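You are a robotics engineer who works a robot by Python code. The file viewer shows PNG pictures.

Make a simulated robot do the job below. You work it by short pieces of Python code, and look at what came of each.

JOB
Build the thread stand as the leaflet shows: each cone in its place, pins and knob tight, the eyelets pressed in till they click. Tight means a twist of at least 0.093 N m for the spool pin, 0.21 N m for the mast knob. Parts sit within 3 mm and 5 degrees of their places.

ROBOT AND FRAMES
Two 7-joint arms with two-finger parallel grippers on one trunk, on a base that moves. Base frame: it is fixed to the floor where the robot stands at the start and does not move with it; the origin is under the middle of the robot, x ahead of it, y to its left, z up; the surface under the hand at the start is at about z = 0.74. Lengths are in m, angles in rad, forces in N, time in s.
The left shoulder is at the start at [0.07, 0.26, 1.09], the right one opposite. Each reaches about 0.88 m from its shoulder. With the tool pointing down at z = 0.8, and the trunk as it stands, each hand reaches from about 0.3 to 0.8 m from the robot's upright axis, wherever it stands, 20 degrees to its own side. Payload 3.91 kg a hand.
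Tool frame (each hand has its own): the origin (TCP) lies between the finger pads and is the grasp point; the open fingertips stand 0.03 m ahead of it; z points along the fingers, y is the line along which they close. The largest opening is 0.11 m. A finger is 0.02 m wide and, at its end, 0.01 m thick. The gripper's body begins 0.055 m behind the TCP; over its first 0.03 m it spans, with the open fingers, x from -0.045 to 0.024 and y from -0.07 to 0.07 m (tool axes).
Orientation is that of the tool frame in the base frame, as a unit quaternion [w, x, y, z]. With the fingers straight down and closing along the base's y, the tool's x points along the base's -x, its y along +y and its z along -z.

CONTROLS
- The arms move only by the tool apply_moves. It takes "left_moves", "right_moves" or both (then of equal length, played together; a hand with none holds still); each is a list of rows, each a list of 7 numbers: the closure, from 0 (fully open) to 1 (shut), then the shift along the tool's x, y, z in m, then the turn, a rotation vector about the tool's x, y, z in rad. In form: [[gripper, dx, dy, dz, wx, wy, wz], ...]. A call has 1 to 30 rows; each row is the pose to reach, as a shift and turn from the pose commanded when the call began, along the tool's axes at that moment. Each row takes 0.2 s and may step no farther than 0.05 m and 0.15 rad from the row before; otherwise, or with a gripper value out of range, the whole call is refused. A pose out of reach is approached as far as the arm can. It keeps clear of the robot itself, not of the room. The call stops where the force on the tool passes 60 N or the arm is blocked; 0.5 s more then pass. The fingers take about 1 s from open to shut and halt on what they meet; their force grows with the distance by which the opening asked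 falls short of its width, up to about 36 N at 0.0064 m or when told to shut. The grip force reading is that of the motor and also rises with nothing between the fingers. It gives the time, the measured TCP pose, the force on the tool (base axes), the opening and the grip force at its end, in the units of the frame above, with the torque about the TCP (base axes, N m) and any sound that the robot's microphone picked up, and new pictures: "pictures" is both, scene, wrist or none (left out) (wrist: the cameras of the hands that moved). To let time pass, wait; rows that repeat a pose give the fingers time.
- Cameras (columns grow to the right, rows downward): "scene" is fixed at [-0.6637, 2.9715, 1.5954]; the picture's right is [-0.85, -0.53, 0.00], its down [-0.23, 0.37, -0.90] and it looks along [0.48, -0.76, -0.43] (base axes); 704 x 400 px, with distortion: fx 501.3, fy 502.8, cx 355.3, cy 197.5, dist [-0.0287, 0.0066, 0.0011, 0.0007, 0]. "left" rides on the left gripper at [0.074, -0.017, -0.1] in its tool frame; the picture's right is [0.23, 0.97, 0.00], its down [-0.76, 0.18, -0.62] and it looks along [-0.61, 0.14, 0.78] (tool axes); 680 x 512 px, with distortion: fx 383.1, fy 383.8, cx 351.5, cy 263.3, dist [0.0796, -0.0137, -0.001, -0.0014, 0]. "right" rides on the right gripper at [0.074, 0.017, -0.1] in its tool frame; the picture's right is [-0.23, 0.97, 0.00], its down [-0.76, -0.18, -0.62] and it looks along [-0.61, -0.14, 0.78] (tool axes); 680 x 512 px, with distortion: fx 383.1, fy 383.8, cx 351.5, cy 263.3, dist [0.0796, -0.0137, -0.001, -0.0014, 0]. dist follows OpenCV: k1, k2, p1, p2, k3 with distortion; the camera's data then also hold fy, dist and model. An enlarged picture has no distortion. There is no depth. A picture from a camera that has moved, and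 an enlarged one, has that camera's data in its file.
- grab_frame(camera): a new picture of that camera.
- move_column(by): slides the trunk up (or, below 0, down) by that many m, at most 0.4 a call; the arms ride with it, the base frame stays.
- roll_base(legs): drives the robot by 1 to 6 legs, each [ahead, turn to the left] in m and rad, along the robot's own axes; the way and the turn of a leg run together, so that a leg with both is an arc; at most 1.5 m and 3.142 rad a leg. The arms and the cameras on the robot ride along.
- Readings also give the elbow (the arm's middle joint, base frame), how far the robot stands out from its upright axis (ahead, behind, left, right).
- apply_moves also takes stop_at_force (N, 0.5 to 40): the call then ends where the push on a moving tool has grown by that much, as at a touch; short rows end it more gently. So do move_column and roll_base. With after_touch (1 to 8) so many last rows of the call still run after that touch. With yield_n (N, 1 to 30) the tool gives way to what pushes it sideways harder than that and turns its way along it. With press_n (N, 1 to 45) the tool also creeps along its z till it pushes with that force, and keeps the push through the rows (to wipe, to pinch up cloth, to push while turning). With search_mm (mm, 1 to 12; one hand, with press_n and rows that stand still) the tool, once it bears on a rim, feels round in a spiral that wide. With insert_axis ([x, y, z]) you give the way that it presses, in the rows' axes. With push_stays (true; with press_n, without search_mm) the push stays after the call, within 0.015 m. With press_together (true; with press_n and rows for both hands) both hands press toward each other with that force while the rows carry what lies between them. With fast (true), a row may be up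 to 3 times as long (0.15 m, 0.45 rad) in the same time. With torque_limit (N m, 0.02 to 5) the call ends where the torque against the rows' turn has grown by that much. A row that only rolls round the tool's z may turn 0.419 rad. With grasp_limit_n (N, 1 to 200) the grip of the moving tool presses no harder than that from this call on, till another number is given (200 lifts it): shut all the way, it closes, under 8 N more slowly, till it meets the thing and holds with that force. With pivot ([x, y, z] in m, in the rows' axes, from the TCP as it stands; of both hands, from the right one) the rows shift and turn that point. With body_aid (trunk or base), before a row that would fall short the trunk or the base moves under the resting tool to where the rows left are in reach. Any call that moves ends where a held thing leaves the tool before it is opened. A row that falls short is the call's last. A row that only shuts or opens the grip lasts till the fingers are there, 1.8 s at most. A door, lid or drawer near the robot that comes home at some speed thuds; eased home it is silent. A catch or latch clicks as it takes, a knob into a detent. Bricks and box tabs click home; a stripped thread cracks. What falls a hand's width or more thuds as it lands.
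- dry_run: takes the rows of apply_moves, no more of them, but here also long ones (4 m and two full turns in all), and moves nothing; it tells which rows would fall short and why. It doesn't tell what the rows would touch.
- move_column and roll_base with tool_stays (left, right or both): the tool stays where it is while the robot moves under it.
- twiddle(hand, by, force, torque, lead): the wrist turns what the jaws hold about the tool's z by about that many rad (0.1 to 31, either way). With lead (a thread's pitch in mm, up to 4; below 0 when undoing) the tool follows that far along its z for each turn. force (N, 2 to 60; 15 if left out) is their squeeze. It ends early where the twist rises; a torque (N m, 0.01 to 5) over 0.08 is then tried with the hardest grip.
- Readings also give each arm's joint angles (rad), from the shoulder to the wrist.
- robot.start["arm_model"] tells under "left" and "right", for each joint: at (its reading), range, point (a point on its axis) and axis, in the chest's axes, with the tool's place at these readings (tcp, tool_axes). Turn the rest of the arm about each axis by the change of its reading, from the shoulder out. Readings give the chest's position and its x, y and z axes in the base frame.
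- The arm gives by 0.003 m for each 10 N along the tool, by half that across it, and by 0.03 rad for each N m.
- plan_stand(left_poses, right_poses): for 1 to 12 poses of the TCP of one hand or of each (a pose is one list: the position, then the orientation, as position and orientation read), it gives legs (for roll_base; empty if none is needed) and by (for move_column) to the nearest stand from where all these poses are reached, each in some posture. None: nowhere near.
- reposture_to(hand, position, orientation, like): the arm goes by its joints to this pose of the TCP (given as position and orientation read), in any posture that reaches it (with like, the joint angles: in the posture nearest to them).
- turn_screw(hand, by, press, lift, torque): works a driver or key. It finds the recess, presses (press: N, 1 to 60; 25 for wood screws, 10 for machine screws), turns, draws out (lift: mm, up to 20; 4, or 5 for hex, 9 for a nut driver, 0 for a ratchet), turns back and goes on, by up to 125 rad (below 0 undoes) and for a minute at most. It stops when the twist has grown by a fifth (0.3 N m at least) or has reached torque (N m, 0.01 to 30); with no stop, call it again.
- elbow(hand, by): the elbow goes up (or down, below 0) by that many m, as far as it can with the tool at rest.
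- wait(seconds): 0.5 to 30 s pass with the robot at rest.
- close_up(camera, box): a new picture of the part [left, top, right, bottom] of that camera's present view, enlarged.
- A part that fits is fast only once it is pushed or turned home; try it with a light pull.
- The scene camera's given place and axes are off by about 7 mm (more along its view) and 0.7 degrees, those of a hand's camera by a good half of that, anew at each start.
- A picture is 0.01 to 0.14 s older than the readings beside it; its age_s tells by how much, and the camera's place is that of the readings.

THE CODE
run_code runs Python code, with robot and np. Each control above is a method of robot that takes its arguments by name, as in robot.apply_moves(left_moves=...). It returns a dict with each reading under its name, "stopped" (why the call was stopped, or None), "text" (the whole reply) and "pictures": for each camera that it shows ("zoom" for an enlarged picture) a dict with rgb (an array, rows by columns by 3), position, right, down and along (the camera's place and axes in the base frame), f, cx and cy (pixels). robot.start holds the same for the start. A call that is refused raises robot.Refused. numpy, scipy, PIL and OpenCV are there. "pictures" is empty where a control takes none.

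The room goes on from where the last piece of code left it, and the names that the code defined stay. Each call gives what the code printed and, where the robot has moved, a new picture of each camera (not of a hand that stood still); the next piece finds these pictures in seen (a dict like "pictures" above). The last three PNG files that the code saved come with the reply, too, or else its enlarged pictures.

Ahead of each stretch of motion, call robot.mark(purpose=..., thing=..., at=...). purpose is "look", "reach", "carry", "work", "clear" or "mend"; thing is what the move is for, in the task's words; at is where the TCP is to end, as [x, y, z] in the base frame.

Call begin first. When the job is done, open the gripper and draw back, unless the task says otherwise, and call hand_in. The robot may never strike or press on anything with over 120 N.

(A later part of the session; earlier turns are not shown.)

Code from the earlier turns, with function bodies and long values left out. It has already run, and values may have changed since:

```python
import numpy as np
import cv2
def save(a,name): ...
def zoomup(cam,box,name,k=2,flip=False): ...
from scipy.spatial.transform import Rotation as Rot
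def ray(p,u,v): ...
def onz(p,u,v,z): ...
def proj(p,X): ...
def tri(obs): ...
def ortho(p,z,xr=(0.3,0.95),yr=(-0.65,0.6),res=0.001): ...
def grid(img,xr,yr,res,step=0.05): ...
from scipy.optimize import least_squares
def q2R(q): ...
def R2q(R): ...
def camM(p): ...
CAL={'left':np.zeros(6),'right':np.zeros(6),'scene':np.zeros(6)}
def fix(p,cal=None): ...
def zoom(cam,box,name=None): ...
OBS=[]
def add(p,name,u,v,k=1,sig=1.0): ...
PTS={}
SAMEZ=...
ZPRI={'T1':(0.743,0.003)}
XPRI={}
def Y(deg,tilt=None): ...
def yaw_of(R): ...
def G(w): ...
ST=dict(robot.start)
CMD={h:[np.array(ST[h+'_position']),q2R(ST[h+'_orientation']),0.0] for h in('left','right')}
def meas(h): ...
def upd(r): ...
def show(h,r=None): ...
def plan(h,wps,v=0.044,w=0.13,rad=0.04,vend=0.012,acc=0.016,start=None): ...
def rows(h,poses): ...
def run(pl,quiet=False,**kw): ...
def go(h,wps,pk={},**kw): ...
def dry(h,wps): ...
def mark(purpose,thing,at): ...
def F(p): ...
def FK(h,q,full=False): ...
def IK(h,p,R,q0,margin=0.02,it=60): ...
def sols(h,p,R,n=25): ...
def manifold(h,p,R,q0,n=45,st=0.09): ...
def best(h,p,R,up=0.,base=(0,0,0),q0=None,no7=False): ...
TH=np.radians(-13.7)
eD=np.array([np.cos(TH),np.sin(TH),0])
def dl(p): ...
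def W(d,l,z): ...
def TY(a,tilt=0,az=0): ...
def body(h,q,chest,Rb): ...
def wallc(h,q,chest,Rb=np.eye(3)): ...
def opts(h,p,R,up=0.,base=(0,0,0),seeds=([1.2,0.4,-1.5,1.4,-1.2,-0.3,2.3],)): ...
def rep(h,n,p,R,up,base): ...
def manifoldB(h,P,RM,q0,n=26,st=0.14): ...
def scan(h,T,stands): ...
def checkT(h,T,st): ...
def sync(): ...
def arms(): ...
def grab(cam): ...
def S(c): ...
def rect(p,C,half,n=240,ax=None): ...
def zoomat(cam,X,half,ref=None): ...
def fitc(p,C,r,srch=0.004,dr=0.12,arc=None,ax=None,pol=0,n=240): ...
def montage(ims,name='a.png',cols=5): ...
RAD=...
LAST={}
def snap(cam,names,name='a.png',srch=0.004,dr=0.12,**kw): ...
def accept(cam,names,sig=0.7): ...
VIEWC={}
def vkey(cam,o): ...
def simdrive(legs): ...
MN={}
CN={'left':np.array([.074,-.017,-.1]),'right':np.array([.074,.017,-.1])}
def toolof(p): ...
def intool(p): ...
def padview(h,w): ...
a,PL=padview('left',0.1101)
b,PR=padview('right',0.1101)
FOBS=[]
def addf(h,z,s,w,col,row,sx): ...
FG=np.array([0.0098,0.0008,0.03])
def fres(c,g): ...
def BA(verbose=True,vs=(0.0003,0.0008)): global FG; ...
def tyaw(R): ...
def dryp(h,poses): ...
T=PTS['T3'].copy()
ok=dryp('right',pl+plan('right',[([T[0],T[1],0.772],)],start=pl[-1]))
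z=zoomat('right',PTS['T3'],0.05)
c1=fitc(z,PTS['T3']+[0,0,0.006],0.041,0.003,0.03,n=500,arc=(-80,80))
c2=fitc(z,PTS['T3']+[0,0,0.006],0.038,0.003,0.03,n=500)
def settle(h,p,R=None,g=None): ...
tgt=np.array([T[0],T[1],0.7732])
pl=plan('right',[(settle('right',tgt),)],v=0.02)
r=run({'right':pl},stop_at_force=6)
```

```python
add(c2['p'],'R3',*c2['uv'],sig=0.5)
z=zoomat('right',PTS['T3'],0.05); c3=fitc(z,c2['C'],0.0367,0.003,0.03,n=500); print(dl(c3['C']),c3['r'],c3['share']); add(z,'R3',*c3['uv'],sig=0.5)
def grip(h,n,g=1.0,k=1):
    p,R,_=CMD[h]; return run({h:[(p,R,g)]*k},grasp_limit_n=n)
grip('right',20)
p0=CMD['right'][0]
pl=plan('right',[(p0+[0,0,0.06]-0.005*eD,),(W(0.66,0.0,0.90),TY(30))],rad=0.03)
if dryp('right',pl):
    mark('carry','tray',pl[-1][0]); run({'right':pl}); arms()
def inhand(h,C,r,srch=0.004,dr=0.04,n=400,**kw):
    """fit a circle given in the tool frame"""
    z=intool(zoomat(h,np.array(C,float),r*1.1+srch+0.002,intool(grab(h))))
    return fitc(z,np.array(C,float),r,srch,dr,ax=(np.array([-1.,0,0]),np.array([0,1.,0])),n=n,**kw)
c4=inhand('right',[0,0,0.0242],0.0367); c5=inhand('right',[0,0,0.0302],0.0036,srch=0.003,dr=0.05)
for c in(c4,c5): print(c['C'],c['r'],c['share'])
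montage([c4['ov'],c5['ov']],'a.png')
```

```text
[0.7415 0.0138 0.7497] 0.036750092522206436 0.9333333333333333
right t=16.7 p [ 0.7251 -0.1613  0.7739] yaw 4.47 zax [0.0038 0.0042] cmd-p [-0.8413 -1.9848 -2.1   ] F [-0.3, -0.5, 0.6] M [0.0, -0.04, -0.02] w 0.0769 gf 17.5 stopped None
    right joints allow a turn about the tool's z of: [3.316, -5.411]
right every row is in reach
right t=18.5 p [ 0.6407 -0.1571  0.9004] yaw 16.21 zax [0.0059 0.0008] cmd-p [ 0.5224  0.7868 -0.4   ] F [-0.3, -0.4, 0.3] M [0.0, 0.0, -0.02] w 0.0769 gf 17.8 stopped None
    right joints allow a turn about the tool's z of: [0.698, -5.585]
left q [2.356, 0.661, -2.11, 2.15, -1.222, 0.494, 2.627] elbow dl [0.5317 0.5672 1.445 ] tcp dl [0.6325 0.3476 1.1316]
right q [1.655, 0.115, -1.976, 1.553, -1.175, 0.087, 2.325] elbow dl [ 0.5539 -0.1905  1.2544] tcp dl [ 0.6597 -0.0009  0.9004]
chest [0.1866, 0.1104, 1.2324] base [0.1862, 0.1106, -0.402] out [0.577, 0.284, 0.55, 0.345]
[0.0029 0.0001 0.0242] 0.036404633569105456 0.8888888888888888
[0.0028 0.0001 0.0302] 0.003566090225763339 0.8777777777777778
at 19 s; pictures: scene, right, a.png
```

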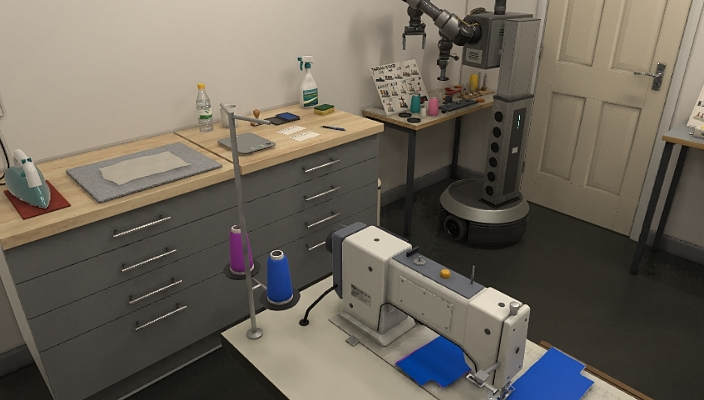

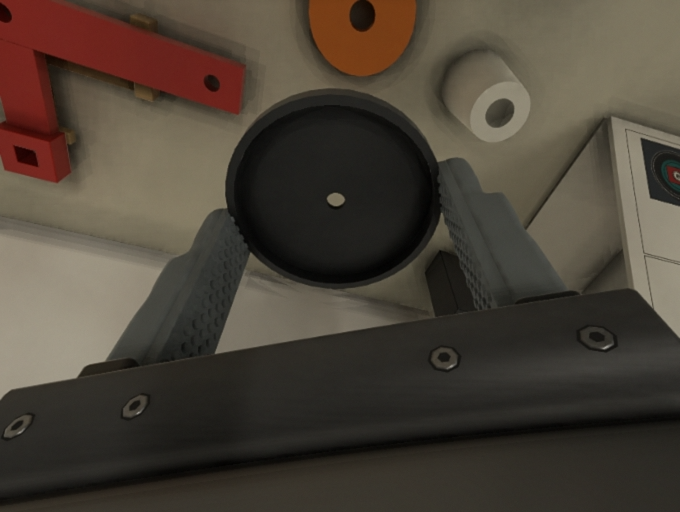

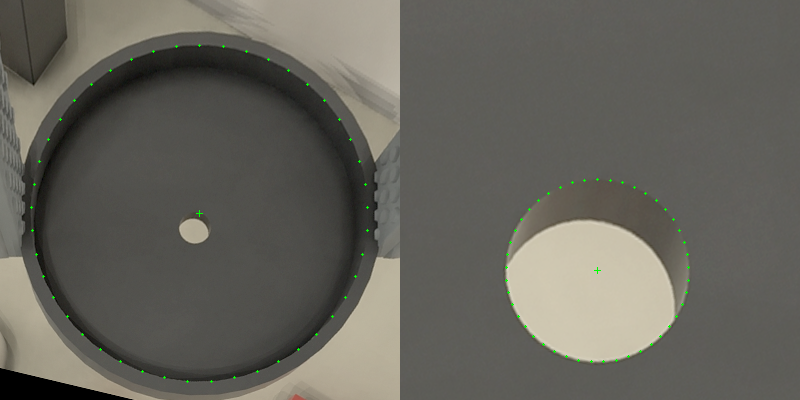

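```python
snap('right',['H3','A1','P1'],'c.png')
accept('right',['H3','A1'])
mark('carry','tray',W(0.512,0.024,0.90))
r=upd(robot.roll_base(legs=[[-0.15,0]])); sync(); show('left'); show('right',r); arms()
b=ST['robot x, y, heading']; print(dl(np.array([b[0],b[1],0])),np.degrees(b[2]-TH))
for h in CMD: print(toolof(grab(h))[0]-meas(h)[0])
snap('left',['T1','T2','H1','H2','teal','pink','B1','B2','B3','H3'],'a.png')
snap('right',['H3','P1','A1','A2','A3','B1','B2','B3'],'b.png')
```

```text
right H3 dl [0.6269 0.0745 0.7958] diff mm [0.24 0.41] r 14.70 rms 0.02 share 0.94
right A1 dl [ 0.666  -0.0756  0.7619] diff mm [0.24 0.75] r 4.37 rms 0.02 share 0.91
right P1 dl [ 0.6119 -0.0031  0.7498] diff mm [0.23 0.52] r 28.83 rms 0.04 share 0.58
left t=20.0 p [0.5662 0.2433 1.1302] yaw -43.33 zax [-0.0041 -0.0048] cmd-p [0. 0. 0.] F [0.8, -0.3, -0.1] M [0.03, 0.05, 0.0] w 0.1101 gf 0.0 stopped None
right t=20.0 p [ 0.5085 -0.1027  0.8986] yaw 16.10 zax [0.0037 0.0025] cmd-p [0. 0. 0.] F [-0.2, -0.3, -1.2] M [0.02, 0.06, -0.03] w 0.0769 gf 17.6 stopped None
left q [2.356, 0.661, -2.11, 2.15, -1.222, 0.492, 2.627] elbow dl [0.3902 0.5894 1.4418] tcp dl [0.4925 0.3705 1.1302]
right q [1.655, 0.117, -1.976, 1.553, -1.175, 0.089, 2.323] elbow dl [ 0.4081 -0.1704  1.2533] tcp dl [0.5184 0.0207 0.8986]
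chest [0.0548, 0.1669, 1.2327] base [0.0519, 0.1701, -0.401] out [0.579, 0.284, 0.55, 0.346]
[0.0101 0.1776 0.    ] -9.275607584746012
[-0.001  -0.0002  0.0008]
[0.0004 0.0011 0.0019]
left T1 dl [0.5506 0.4944 0.7437] diff mm [-1.2   0.01] r 3.55 rms 0.02 share 0.77
left H2 dl [0.5442 0.3044 0.7958] diff mm [-1.24  0.18] r 14.71 rms 0.02 share 0.93
left teal dl [0.553  0.3993 0.8556] diff mm [-1.17  0.12] r 13.45 rms 0.02 share 0.90
left B1 dl [0.4637 0.1833 0.7626] diff mm [-1.29  0.04] r 13.83 rms 0.05 share 0.93
left B2 dl [0.4631 0.0835 0.7626] diff mm [-1.22  0.11] r 13.88 rms 0.07 share 0.94
left B3 dl [ 0.4625 -0.0164  0.7626] diff mm [-1.29  0.14] r 13.91 rms 0.07 share 0.84
left H3 dl [0.6256 0.0751 0.7958] diff mm [-1.09  0.97] r 14.19 rms 0.12 share 0.43
right H3 dl [0.627  0.0758 0.7958] diff mm [0.3  1.71] r 14.78 rms 0.02 share 0.88
right P1 dl [ 0.6145 -0.0038  0.7498] diff mm [ 2.81 -0.26] r 31.14 rms 0.24 share 0.42
right A1 dl [ 0.6655 -0.0754  0.7619] diff mm [-0.2   0.94] r 4.01 rms 0.06 share 0.49
right A2 dl [ 0.6648 -0.1748  0.7618] diff mm [-0.37  1.28] r 4.33 rms 0.02 share 0.97
right B1 dl [0.4646 0.1854 0.7626] diff mm [-0.39  2.16] r 13.62 rms 0.04 share 0.88
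right B2 dl [0.464  0.0853 0.7626] diff mm [-0.3   1.88] r 13.78 rms 0.06 share 0.89
at 20 s; pictures: scene, right, left, c.png, a.png, b.png
```

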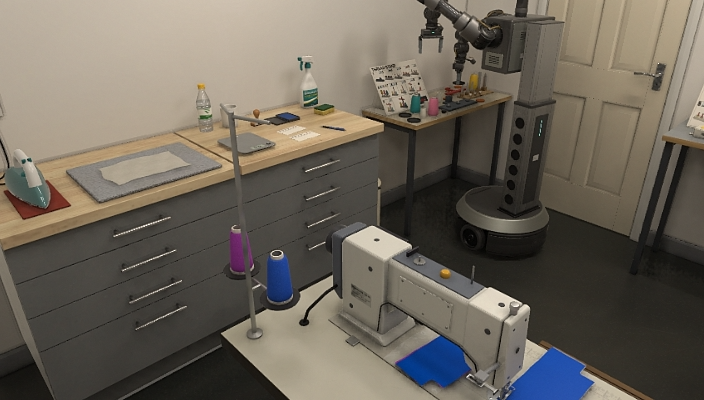

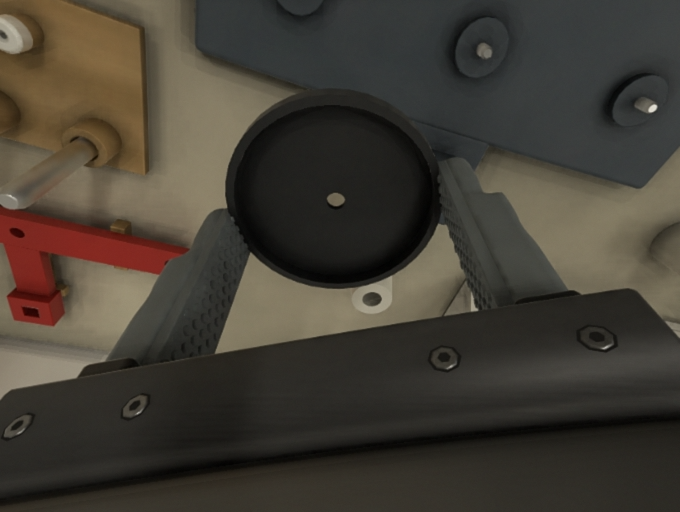

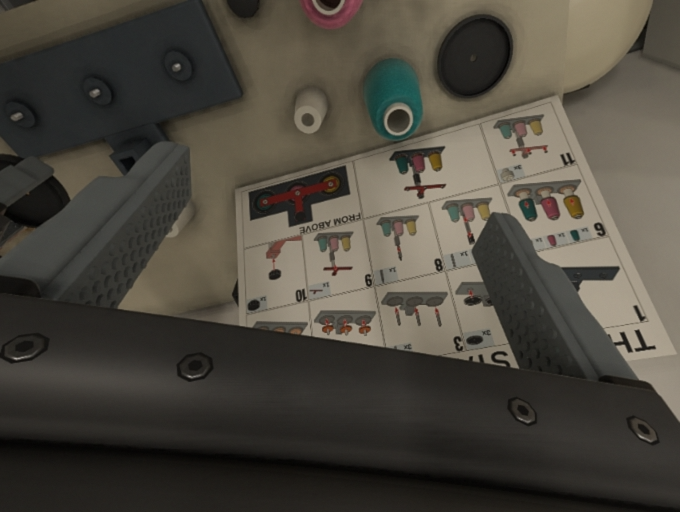

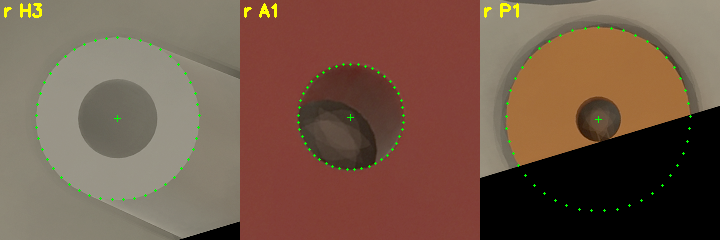

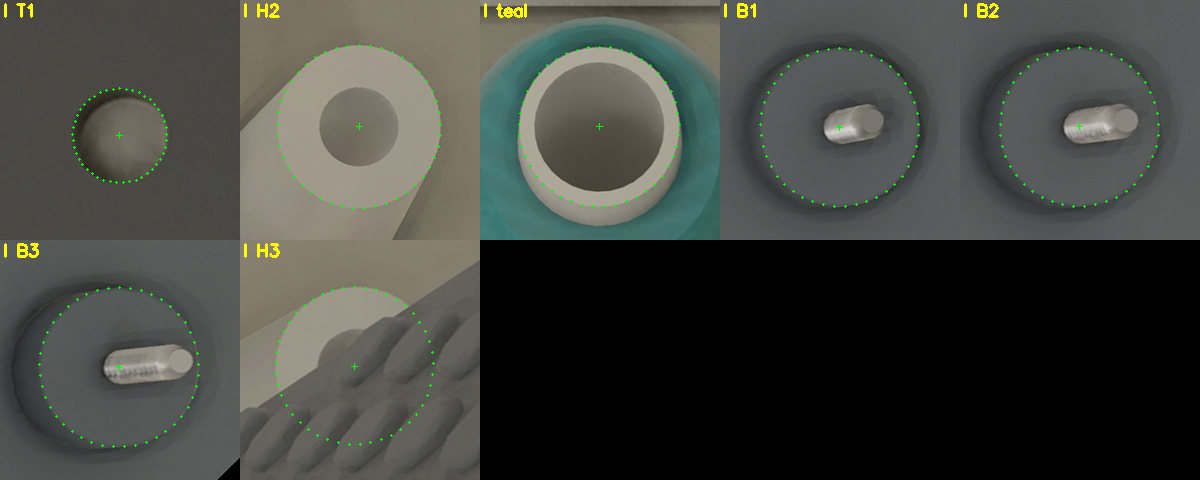

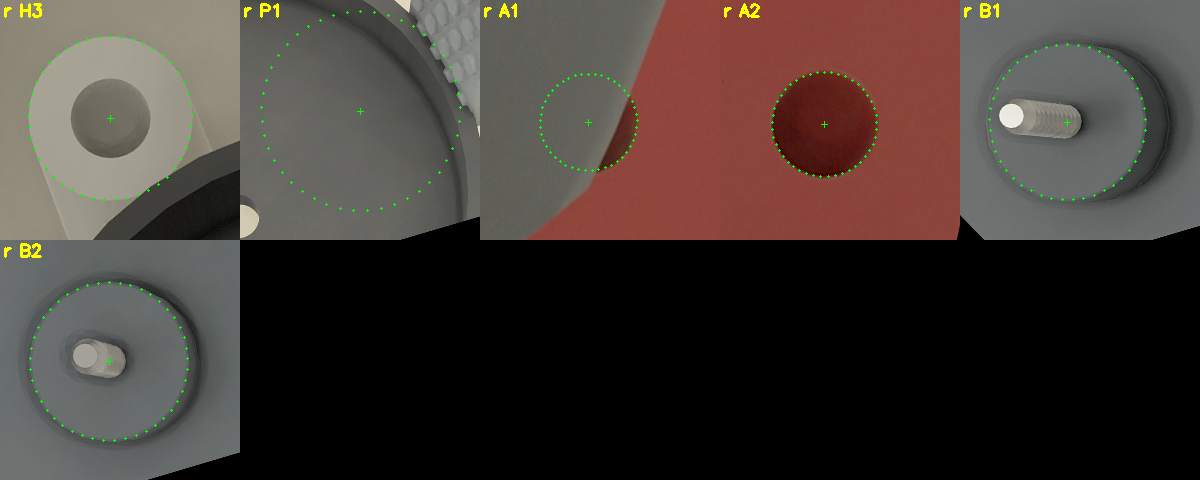

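```python
accept('left',['T1','H2','teal','B1','B2','B3']); accept('right',['H3','A2','B1','B2'])
for i in'123': PTS['S'+i]=PTS['B'+i]+[0,0,0.0135]; RAD['S'+i]=0.002
snap('left',['S1','S2','S3'],'a.png',srch=0.003,dr=0.06)
snap('right',['S1','S2'],'b.png',srch=0.004,dr=0.06)
snap('right',['P1'],'c.png')
```

```text
left S1 dl [0.4636 0.184  0.7761] diff mm [-1.32  0.71] r 1.96 rms 0.02 share 0.74
left S2 dl [0.463  0.0845 0.7761] diff mm [-1.3  1.1] r 1.98 rms 0.01 share 0.83
left S3 dl [ 0.4624 -0.0151  0.7761] diff mm [-1.39  1.48] r 1.98 rms 0.01 share 0.92
right S1 dl [0.4646 0.1845 0.7761] diff mm [-0.41  1.22] r 2.00 rms 0.01 share 1.00
right S2 dl [0.4639 0.0847 0.7761] diff mm [-0.36  1.32] r 1.97 rms 0.01 share 1.00
right P1 dl [ 0.6143 -0.0041  0.7498] diff mm [ 2.63 -0.48] r 31.07 rms 0.29 share 0.40
at 20 s; pictures: a.png, b.png, c.png
```

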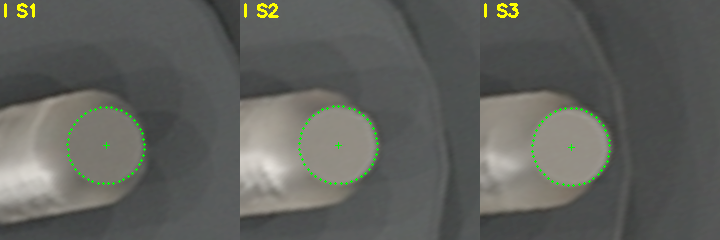

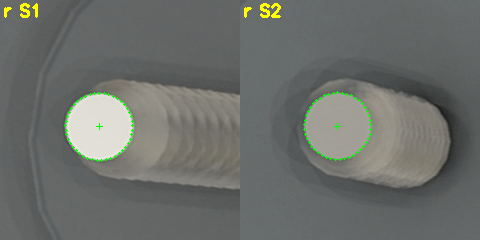

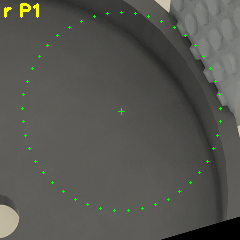

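```python
accept('left',['S1','S2','S3']); accept('right',['S1','S2'])
BA(verbose=['S1','S2','S3','B1','B2','B3','T1','T2','R3'],vs=(0.0005,0.0012))
offR=np.array([0.0023,0.0001,0.0342])    # tray's underside centre in the tool frame
Rr=TY(35); S3=PTS['S3']
hov=S3+[0,0,0.003]-Rr.apply(offR)+Rr.apply([0.0025,0,0])
plR=plan('right',[(hov+[0,0,0.045],Rr),(hov,)],rad=0.03,v=0.03)
T=PTS['T1']
plL=plan('left',[(W(0.54,0.494,0.95),TY(-90),G(0.096)),([T[0],T[1],0.81],)],rad=0.05)
a=dryp('right',plR); b=dryp('left',plL+plan('left',[([T[0],T[1],0.772],)],start=plL[-1]))
if a and b:
    mark('carry','tray',hov)
    run({'left':plL,'right':plR}); arms()
    zz=zoomat('right',S3,0.007); save(np.clip(255*(zz['rgb']/255.)**0.6,0,255).astype(np.uint8),'a.png')
```

```text
left [ 2.51  0.61  2.89 -1.75 -1.51  1.67] +- [0.2 0.4 1.2 1.6 1.2 1.1]
right [5.48 1.32 0.35 8.89 2.1  3.58] +- [0.3 0.4 1.2 1.9 1.4 1.1]
scene [-1.51 -3.76  2.03  1.42 -3.27 -3.91] +- [3.6 3.1 6.7 1.7 1.7 2.2]
view rms [0.46 0.24 0.32 0.73 0.51 0.53] finger [ 9.7364  0.6706 30.0023] fres 0.79
B1 dl [0.4646 0.1836 0.763 ] +- [0.7 0.4 1.1] l0.03 l0.03 r0.01
B2 dl [0.4641 0.0838 0.7631] +- [0.7 0.4 1.1] l0.04 r0.08 l0.02 r0.03
B3 dl [ 0.4635 -0.0162  0.763 ] +- [0.7 0.4 1.2] r0.02 l0.03
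R3 dl [0.7414 0.0142 0.7498] +- [3.7 0.9 7.2] r0.03 r0.03
S1 dl [0.4647 0.1836 0.7752] +- [0.7 0.4 1.1] s0.33 l0.05 r0.02
S2 dl [0.4641 0.0838 0.7752] +- [0.7 0.4 1.1] s0.12 l0.03 r0.01
S3 dl [ 0.4635 -0.016   0.7752] +- [0.7 0.5 1.2] s0.08 l0.01
T1 dl [0.5514 0.4949 0.7439] +- [0.8 0.5 1.2] s0.13 l1.15 l0.05 l0.01 l0.03
T2 dl [0.4466 0.538  0.7439] +- [0.8 0.6 1.2] s0.08 l0.59 l0.07 l0.06
right every row is in reach
left every row is in reach
left t=23.4 p [0.6499 0.353  0.8121] yaw -103.97 zax [0.0016 0.0012] cmd-p [ 3.0236 -2.7894 -2.1   ] F [1.1, -0.2, 0.3] M [0.03, 0.0, 0.01] w 0.0962 gf 0.0 stopped None
right t=23.4 p [ 0.4455 -0.1251  0.8148] yaw 21.32 zax [-0.0055 -0.0031] cmd-p [ 0.9121 -0.4317 -2.4197] F [0.6, -0.2, -0.1] M [0.01, -0.01, 0.03] w 0.0769 gf 17.6 stopped None
    left joints allow a turn about the tool's z of: [4.014, -2.094]
    right joints allow a turn about the tool's z of: [0.873, -5.411]
left q [1.566, 0.873, -2.166, 1.705, -0.976, -0.082, 0.969] elbow dl [0.4274 0.6456 1.2109] tcp dl [0.5478 0.4969 0.8121]
right q [1.517, 0.22, -2.066, 1.693, -1.075, -0.108, 2.253] elbow dl [ 0.3988 -0.2081  1.1968] tcp dl [ 0.4625 -0.016   0.8148]
chest [0.0524, 0.1673, 1.2307] base [0.0519, 0.1701, -0.401] out [0.541, 0.284, 0.616, 0.387]
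at 23 s; pictures: scene, right, left, a.png
```

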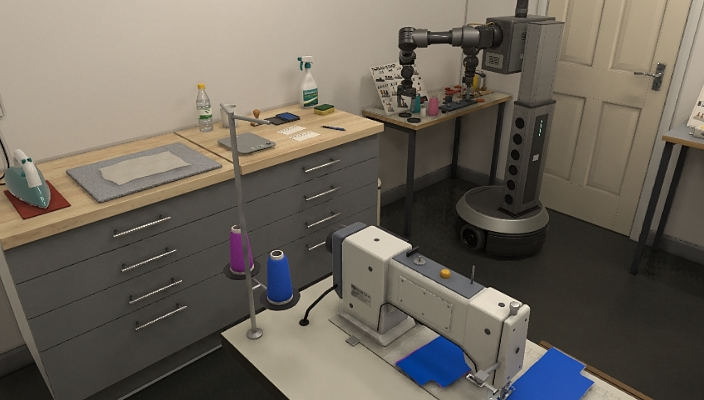

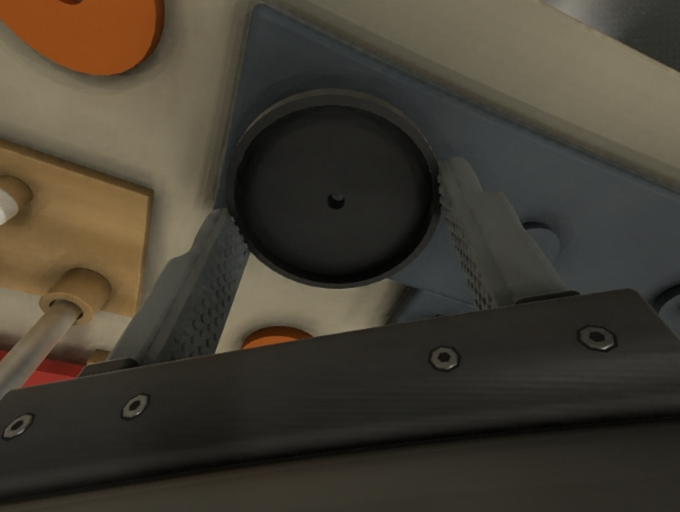

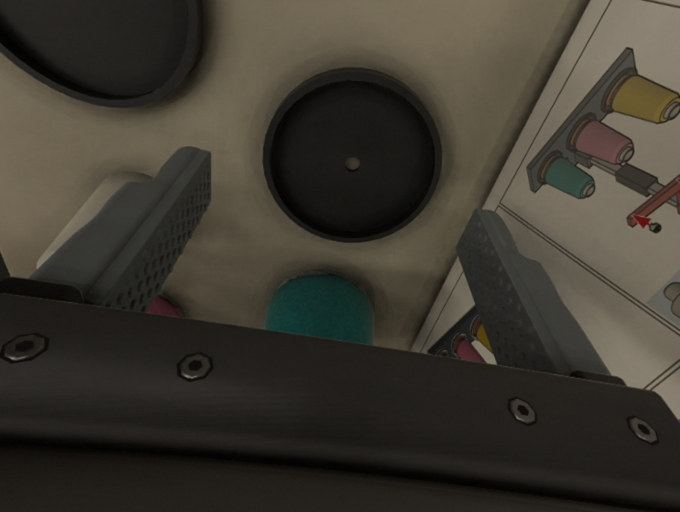

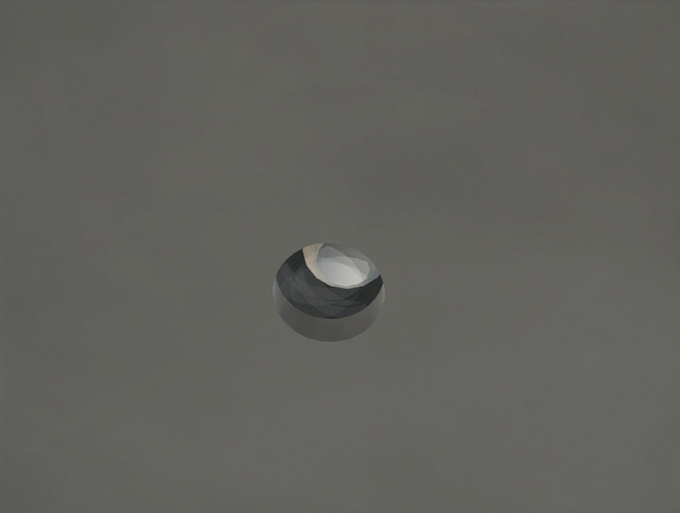

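```python
X=onz(F(zz),343,264,S3[2]); print('stud seen',dl(X),'vs',dl(S3))
c5=inhand('right',[0,0,0.0312],0.0036,srch=0.003,dr=0.05); print('hole in hand',c5['C'],c5['r'])
pt,Rt=toolof(zz); hole=pt+Rt@(c5['C']+[0,0,0.003]); print('hole',dl(hole),'stud-hole mm',dl(X-hole)*1000, 'pic-read',(pt-meas('right')[0])*1000)
z=zoomat('left',PTS['T1'],0.05); c3=fitc(z,PTS['T1']+[0,0,0.006],0.0367,0.004,0.03,n=500); print(dl(c3['C']),c3['r'],c3['share'],'pic-read',(toolof(z)[0]-meas('left')[0])*1000)
snap('left',['T1'],'b.png'); snap('right',['P3'],'c.png',srch=0.006)
```

```text
stud seen [ 0.464  -0.0155  0.7752] vs [ 0.4635 -0.016   0.7752]
hole in hand [ 0.0023 -0.0001  0.0312] 0.0035798946411406732
hole [ 0.4614 -0.0173  0.7819] stud-hole mm [ 2.6652  1.7586 -6.7593] pic-read [ 0.85   -0.0765  1.3318]
[0.5502 0.4936 0.7499] 0.036830830197342235 1.0 pic-read [-1.4955 -1.6972  1.6841]
left T1 dl [0.55   0.4948 0.7439] diff mm [-1.41 -0.08] r 3.50 rms 0.01 share 0.43
at 23 s; pictures: b.png
```

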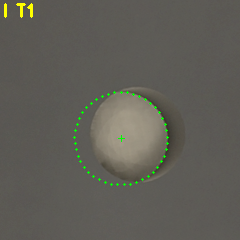

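```python
for h in CMD: print(h,toolof(S(h))[0],toolof(grab(h))[0],meas(h)[0])
r=upd(robot.wait(seconds=0.5))
for h in CMD: print(h,toolof(grab(h))[0],meas(h)[0],(Rot.from_matrix(toolof(grab(h))[1])*meas(h)[1].inv()).as_rotvec()*1000)
arms(); print(r['text'])
```

```text
left [0.6484 0.3513 0.8138] [0.6484 0.3513 0.8138] [0.6499 0.353  0.8121]
right [ 0.4463 -0.1252  0.8161] [ 0.4463 -0.1252  0.8161] [ 0.4455 -0.1251  0.8148]
left [0.6485 0.3513 0.814 ] [0.6499 0.3529 0.8123] [-1.0297  2.3064  0.3967]
right [ 0.4463 -0.1251  0.8161] [ 0.4454 -0.1251  0.8147] [ 2.8076 -1.9844  1.1527]
left q [1.566, 0.874, -2.166, 1.707, -0.976, -0.082, 0.969] elbow dl [0.4274 0.6456 1.2109] tcp dl [0.5478 0.4968 0.8123]
right q [1.517, 0.22, -2.066, 1.693, -1.075, -0.108, 2.253] elbow dl [ 0.3988 -0.2081  1.1968] tcp dl [ 0.4624 -0.0161  0.8147]
chest [0.0524, 0.1673, 1.2307] base [0.0519, 0.1701, -0.401] out [0.541, 0.284, 0.616, 0.387]
time: 23.9
left_position: [0.6499, 0.3529, 0.8123]
left_orientation: [0.001, 0.788, 0.616, 0.002]
left_wrist_force: [-0.3, -0.8, -0.5]
left_mean force: [-0.01, -0.25, -0.27]
left_moment: [-0.01, 0.01, -0.01]
left_gripper_width: 0.0962
left_grip_force: 0.1
left_joint angles: [1.566, 0.874, -2.166, 1.707, -0.976, -0.082, 0.969]
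left_elbow: [0.5681, 0.526, 1.2109]
right_position: [0.4454, -0.1251, 0.8147]
right_orientation: [-0.003, -0.185, 0.983, -0.001]
right_wrist_force: [-0.1, -0.8, 0.0]
right_mean force: [0.37, -0.33, -0.35]
right_moment: [0.02, -0.02, -0.01]
right_gripper_width: 0.0769
right_grip_force: 17.4
right_joint angles: [1.517, 0.22, -2.066, 1.693, -1.075, -0.108, 2.253]
right_elbow: [0.3382, -0.2966, 1.1968]
trunk travel left (down, up): [-0.743, 0.197]
robot x, y, heading: [0.0519, 0.1701, -0.401]
stands out: [0.541, 0.284, 0.616, 0.387]
chest position: [0.0524, 0.1673, 1.2307]
chest axes: [[0.92, -0.392, -0.0002], [0.392, 0.92, -0.0001], [0.0002, 0.0, 1.0]]
at 24 s; pictures: scene
```

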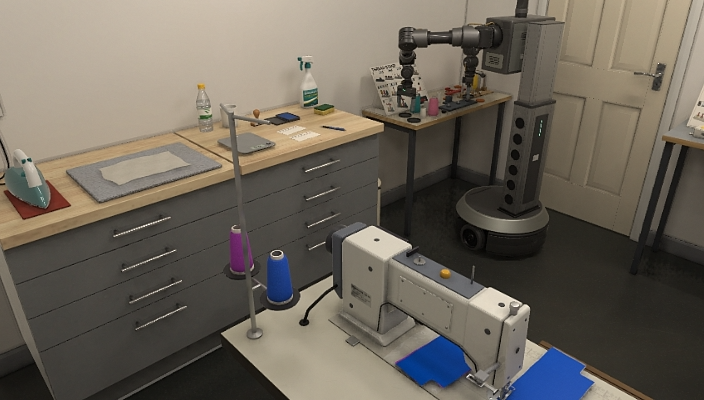

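```python
def est(h):
    """best guess of the resting pose: mean of the reading and of the camera's place"""
    p,R=meas(h); pt,Rt=toolof(grab(h)); Rt=Rot.from_matrix(Rt)
    return (p+pt)/2, Rot.concatenate([R,Rt]).mean()
def rel(h,ds,R=None,g=None,**pk):
    p0=CMD[h][0]; return plan(h,[(p0+np.array(d),R,g) for d in ds],**pk)
z0=meas('right')[0][2]
d=W(0.0025,0.00165,0)
mark('carry','tray',meas('right')[0]+d-[0,0,0.018])
r=run({'right':rel('right',[d-[0,0,0.002],d-[0,0,0.021]],v=0.004,rad=0.001)},stop_at_force=4)
print('went down',z0-meas('right')[0][2])
zz=zoomat('right',S3,0.01); save(np.clip(255*(zz['rgb']/255.)**0.6,0,255).astype(np.uint8),'a.png')
```

```text
right t=25.7 p [ 0.447  -0.124   0.7958] yaw 21.43 zax [-0.0039 -0.0007] cmd-p [0. 0. 0.] F [-0.2, 0.4, -0.4] M [0.02, -0.03, 0.02] w 0.0769 gf 17.5 stopped stopped in row 6 (right hand): the force on the tool changed by as much as was asked; the commanded pose now lies on the row's line, as far along as the tool got
    right joints allow a turn about the tool's z of: [0.873, -5.411]
    stopped in row 6 (right hand): the force on the tool changed by as much as was asked; the commanded pose now lies on the row's line, as far along as the tool got
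went down 0.018900000000000028
at 26 s; pictures: scene, right, a.png
```

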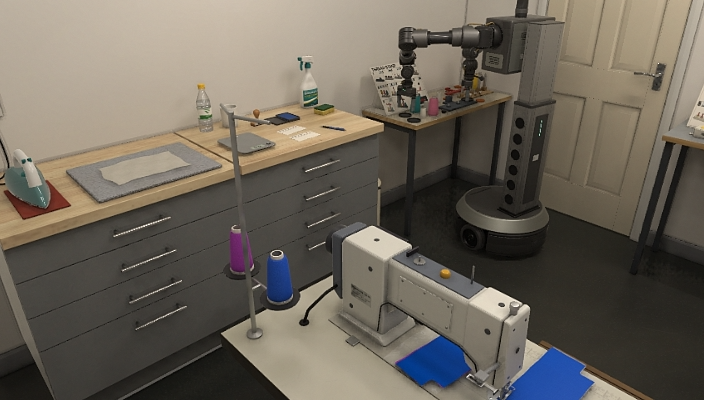

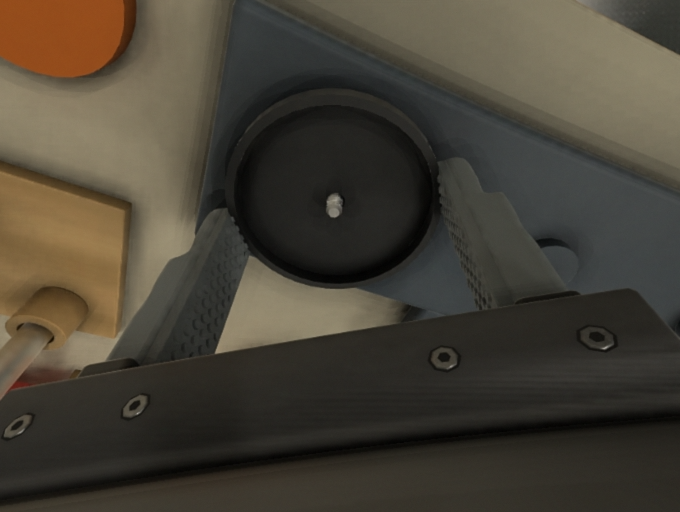

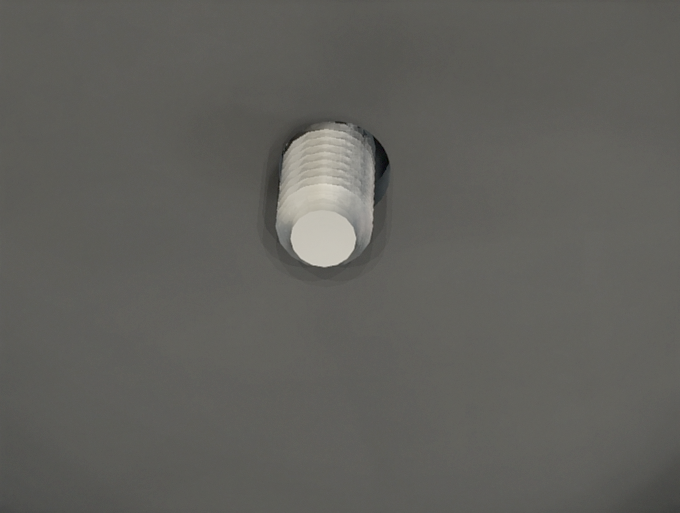

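```python
snap('right',['S3'],'c.png',srch=0.003,dr=0.06); accept('right',['S3'])
add(c3['p'],'R1',*c3['uv'],sig=0.5)
mark('clear','tray',W(0.56,-0.13,0.93))
p0,R0_,_=CMD['right']
run({'right':[(p0,R0_,G(0.09))]},quiet=True)
plR=plan('right',[(p0+[0,0,0.10],),(W(0.555,-0.135,0.93),TY(35),G(0.036))],rad=0.04)
pe,Re=est('left'); pt=toolof(c3['p'])[0]
dT=c3['C']-pt; dT[2]=0.7735-pe[2]; print('left shift',dl(dT))
plL=rel('left',[dT*[1,1,0.3],dT],v=0.012)
run({'left':plL,'right':plR}); arms()
z=zoomat('left',PTS['T1'],0.05); c3=fitc(z,PTS['T1']+[0,0,0.006],0.0367,0.004,0.03,n=500); print(dl(c3['C']),c3['r'],c3['share'],dl(toolof(z)[0]))
```

```text
right S3 dl [ 0.4629 -0.0174  0.7752] diff mm [-0.63 -1.34] r 1.96 rms 0.01 share 0.91
left shift [ 0.0035 -0.0013 -0.0391]
left t=28.6 p [0.6527 0.3496 0.7749] yaw -103.97 zax [0.0044 0.0009] cmd-p [0. 0. 0.] F [-0.9, -0.3, -0.5] M [0.01, 0.01, 0.02] w 0.0962 gf 0.0 stopped None
right t=28.6 p [ 0.5091 -0.2632  0.9314] yaw 21.32 zax [0.002  0.0004] cmd-p [-1.8634  0.5957 -1.4   ] F [-0.4, 0.5, 0.6] M [-0.03, 0.05, 0.04] w 0.0506 gf 0.1 stopped None
    left joints allow a turn about the tool's z of: [4.014, -2.094]
    right joints allow a turn about the tool's z of: [1.222, -5.061]
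left q [1.473, 0.826, -2.176, 1.609, -0.895, -0.093, 0.934] elbow dl [0.4327 0.6359 1.1898] tcp dl [0.5513 0.4942 0.7749]
right q [1.733, 0.38, -2.044, 1.447, -1.176, 0.197, 1.864] elbow dl [ 0.3721 -0.2657  1.2783] tcp dl [ 0.557  -0.1351  0.9314]
chest [0.053, 0.1674, 1.2333] base [0.0519, 0.1701, -0.401] out [0.644, 0.284, 0.604, 0.457]
[0.5508 0.4963 0.7499] 0.036417686044715035 0.9555555555555556 [0.5511 0.494  0.7742]
at 29 s; pictures: scene, right, left, c.png
```

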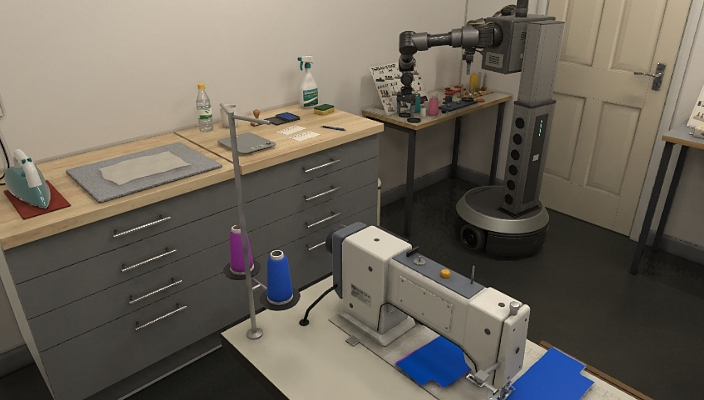

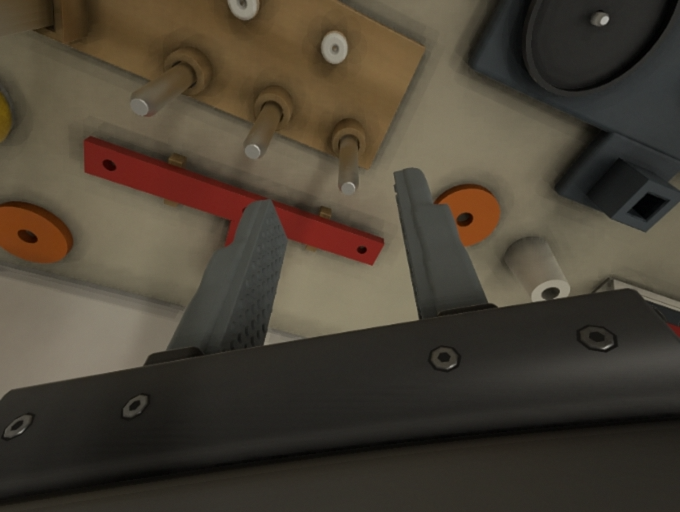

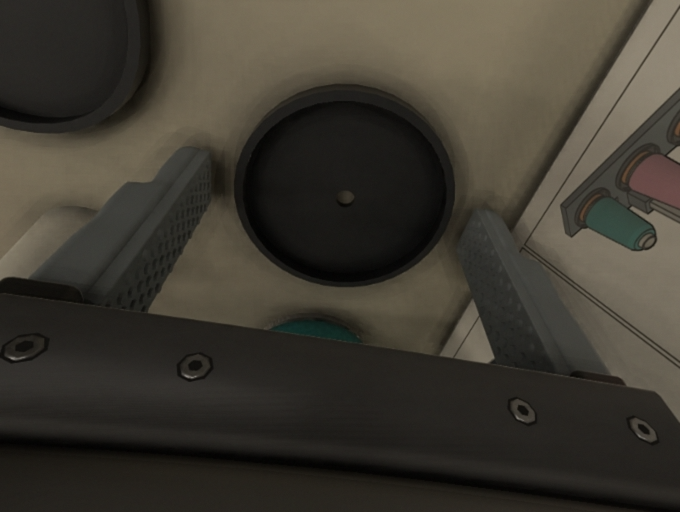

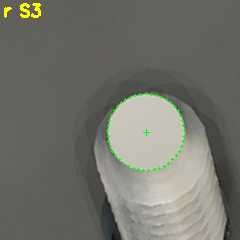

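```python
add(c3['p'],'R1',*c3['uv'],sig=0.5)
mark('reach','tray',meas('left')[0])
grip('left',20)
def tray_off(h,z0=0.0245):
    c=inhand(h,[0,0,z0],0.0365,srch=0.005); C=c['C']; o=F(intool(grab(h)))['position']; C=o+(C-o)*0.0365/c['r']
    print('tray in hand',C,c['r'],c['share']); return C+[0,0,0.009]
offL=tray_off('left')
def aim(h,p,R):
    """command for the pose p, R: the present command plus the way from the best guess of the pose"""
    pe,Re=est(h); return CMD[h][0]+(np.array(p)-pe), R*Re.inv()*CMD[h][1]
def resync(h):
    pe,Re=est(h); CMD[h]=[pe,Re,CMD[h][2]]
resync('left')
Rl=TY(-45); S2=PTS['S2']; hov=S2+[0,0,0.005]-Rl.apply(offL)+Rl.apply([0.004,0,0]); p0=CMD['left'][0]
pl=plan('left',[(p0+[0,0,0.16]-0.01*eD,),(W(0.47,0.27,0.935),TY(-60)),(hov+[0,0,0.07],Rl),(hov,)],rad=0.05)
if dryp('left',pl):
    mark('carry','tray',hov); run({'left':pl}); arms()
    zz=zoomat('left',S2,0.007); save(np.clip(255*(zz['rgb']/255.)**0.6,0,255).astype(np.uint8),'a.png')
```

```text
left t=30.1 p [0.6525 0.3499 0.7734] yaw -103.97 zax [ 0.0012 -0.0016] cmd-p [ 0.2 -0.3  1.5] F [-0.5, -0.6, 0.6] M [-0.04, -0.02, -0.03] w 0.0776 gf 17.2 stopped None
    left joints allow a turn about the tool's z of: [4.014, -2.094]
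tray in hand [ 0.0026 -0.0002  0.0241] 0.036632186415492055 0.9333333333333333
left every row is in reach
left t=34.0 p [ 0.472  -0.0241  0.8109] yaw -58.67 zax [ 0.0045 -0.0002] cmd-p [-1.8312 -3.1444  2.3182] F [0.1, 0.1, 0.3] M [0.03, -0.01, -0.02] w 0.0775 gf 17.5 stopped None
    left joints allow a turn about the tool's z of: [5.76, -0.524]
left q [1.447, -0.087, -1.988, 1.459, -1.155, -0.082, 2.506] elbow dl [0.4795 0.2982 1.174 ] tcp dl [0.4643 0.0884 0.8109]
right q [1.747, 0.375, -2.075, 1.456, -1.15, 0.209, 1.878] elbow dl [ 0.3733 -0.2665  1.2802] tcp dl [ 0.5567 -0.1353  0.9309]
chest [0.0532, 0.1672, 1.2335] base [0.0519, 0.1701, -0.401] out [0.644, 0.284, 0.323, 0.456]
at 34 s; pictures: scene, right, left, a.png
```

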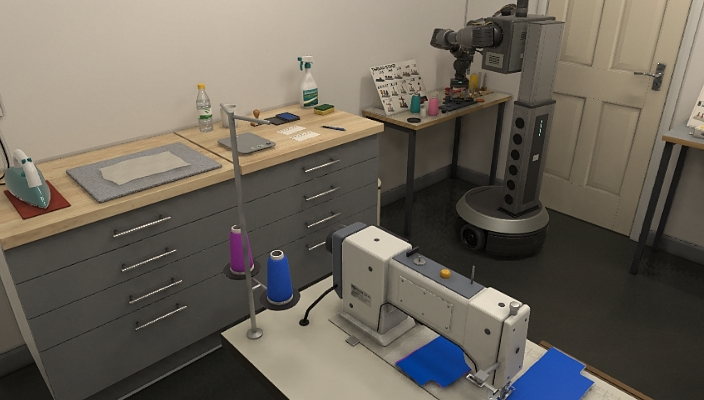

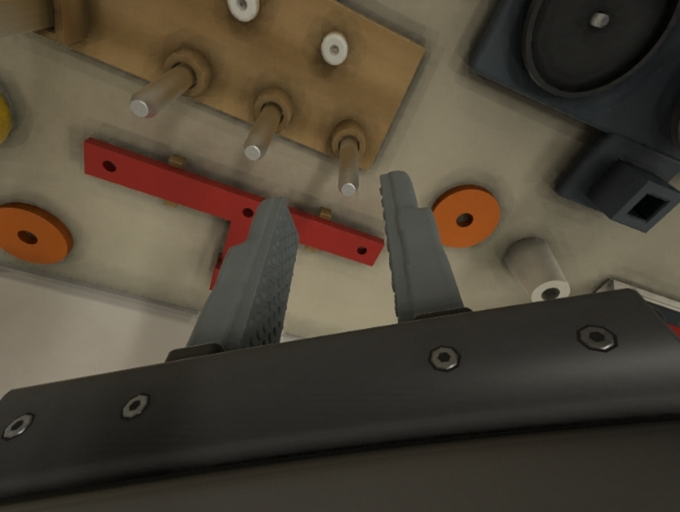

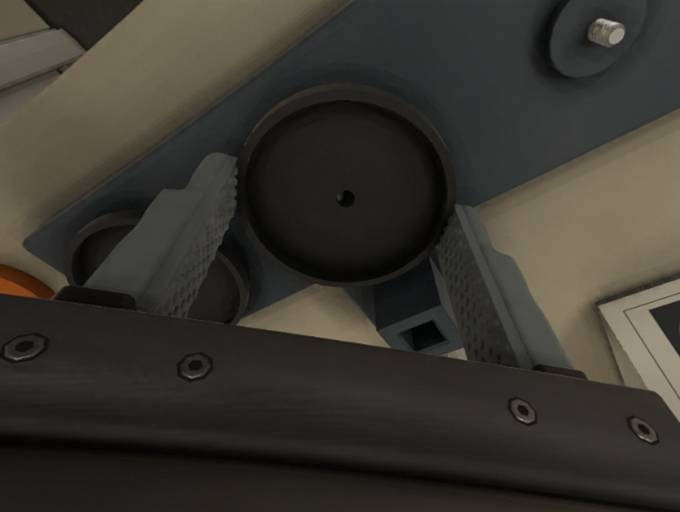

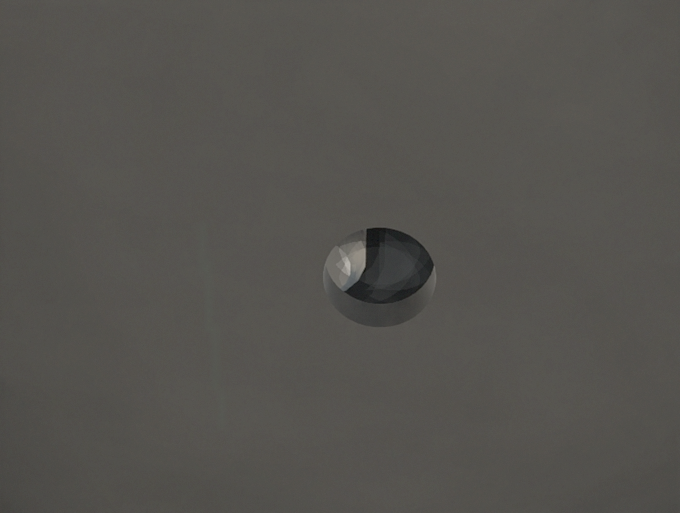

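```python
snap('left',['S1','B1'],'a.png',srch=0.003,dr=0.06)
e=LAST['left','S1']['C']-PTS['S1']
def hole_off(h,z0):
    c=inhand(h,[0.002,0,z0],0.0036,srch=0.004,dr=0.05); return c['C']
o=tray_off('left'); hh=hole_off('left',o[2]-0.003); print(o,hh)
pt,Rt=toolof(zz); hole=pt+Rt@o; print('stud-hole',dl(PTS['S2']+e-hole)*1000,'pic-read',(pt-meas('left')[0])*1000)
print('through the hole',dl(onz(F(zz),323,250,S2[2])-hole)*1000)
im=np.clip(255*(zz['rgb']/255.)**0.6,0,255).astype(np.uint8).copy()
for a in np.radians(np.arange(0,360,15)):
    u,v=proj(F(zz),PTS['S2']+e+0.002*np.array([np.cos(a),np.sin(a),0])); cv2.circle(im,(int(u),int(v)),1,(0,255,0),-1)
save(cv2.resize(im[180:360,260:480],None,fx=3,fy=3,interpolation=cv2.INTER_CUBIC),'b.png')
```

```text
left S1 dl [0.4647 0.1826 0.7752] diff mm [ 0.06 -1.06] r 1.99 rms 0.01 share 1.00
left B1 dl [0.4647 0.1827 0.763 ] diff mm [ 0.08 -0.89] r 13.91 rms 0.06 share 0.54
tray in hand [ 0.0025 -0.0002  0.0241] 0.036627318215631054 0.8333333333333334
[ 0.0025 -0.0002  0.0331] [ 0.0024 -0.0001  0.0301]
stud-hole [ 1.0287 -4.8594 -4.7935] pic-read [ 0.1386 -2.5757  2.1317]
through the hole [ 0.0461 -4.4639 -4.7935]
at 34 s; pictures: a.png, b.png
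```

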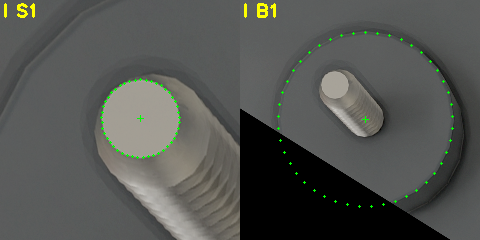

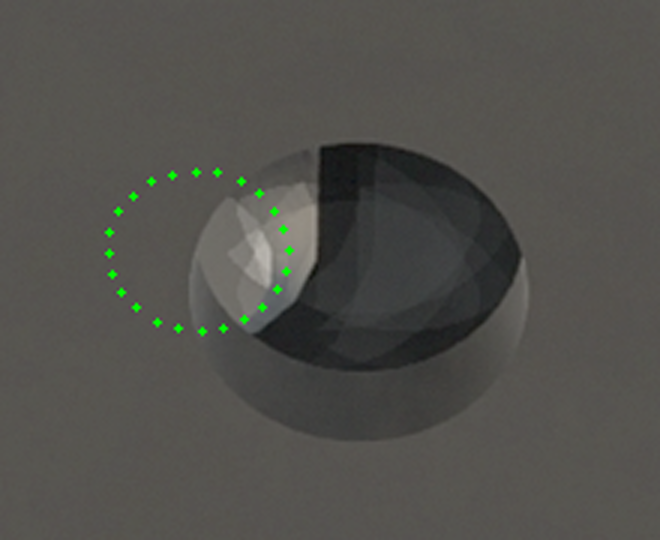

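```python
accept('left',['S1'])
def est(h):
    p,R=meas(h); pt,Rt=toolof(grab(h)); Rt=Rot.from_matrix(Rt)
    return 0.25*p+0.75*pt, Rot.concatenate([R,Rt]).mean(weights=[0.3,0.7])
def run(pl,quiet=False,**kw):
    n=max(len(v) for v in pl.values()); pl={h:list(v)+[v[-1]]*(n-len(v)) for h,v in pl.items()}
    for i in range(0,n,30):
        r=upd(robot.apply_moves(**{h+'_moves':rows(h,v[i:i+30]) for h,v in pl.items()},**kw))
        for h,v in pl.items():
            e=v[i:i+30][-1]; CMD[h]=[np.array(e[0]),e[1],e[2]]
            p,R=meas(h)
            if r['stopped'] or 'press_n' in kw or 'yield_n' in kw or np.linalg.norm(p-e[0])>0.008:
                pe,Re=est(h); CMD[h]=[pe,Re if (Re*e[1].inv()).magnitude()>0.015 else e[1],e[2]]
        if r['stopped']: break
    if not quiet:
        for h in pl: show(h,r if h==list(pl)[-1] else None)
    return r
def show(h,r=None):
    p,R=est(h); z=R.apply([0,0,1])
    print(h,'t=%.1f'%ST['time'],'dl',dl(p),'tyaw %.2f'%tyaw(R),'zax',dl(z)[:2],'cmd-est',np.round(dl(CMD[h][0]-p)*1000,1),'F',ST[h+'_wrist_force'],'M',ST[h+'_moment'],'w',ST[h+'_gripper_width'],'gf',ST[h+'_grip_force'])
    if r is not None:
        for l in r['text'].split('\n'):
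            if not any(l.startswith(s) for s in('time','left_','right_','trunk travel','robot x','stands out','chest','left joints','right joints')): print('   ',l)
z0=est('left')[0][2]; d=W(0.0007,-0.0048,0)
mark('carry','tray',est('left')[0]+d-[0,0,0.017])
r=run({'left':rel('left',[d-[0,0,0.001],d-[0,0,0.020]],v=0.004,rad=0.001)},stop_at_force=4)
print('went down',z0-est('left')[0][2])
zz=zoomat('left',S2,0.01); save(np.clip(255*(zz['rgb']/255.)**0.6,0,255).astype(np.uint8),'a.png')
```

```text
left t=35.1 dl [0.4637 0.0815 0.8086] tyaw -45.03 zax [0.0056 0.0027] cmd-est [0. 0. 0.] F [0.4, -0.4, 0.3] M [0.0, -0.03, 0.01] w 0.0774 gf 20.6
    stopped in row 3 (left hand): the force on the tool changed by as much as was asked; the commanded pose now lies on the row's line, as far along as the tool got
went down 0.0038938948978883836
at 35 s; pictures: scene, left, a.png
```

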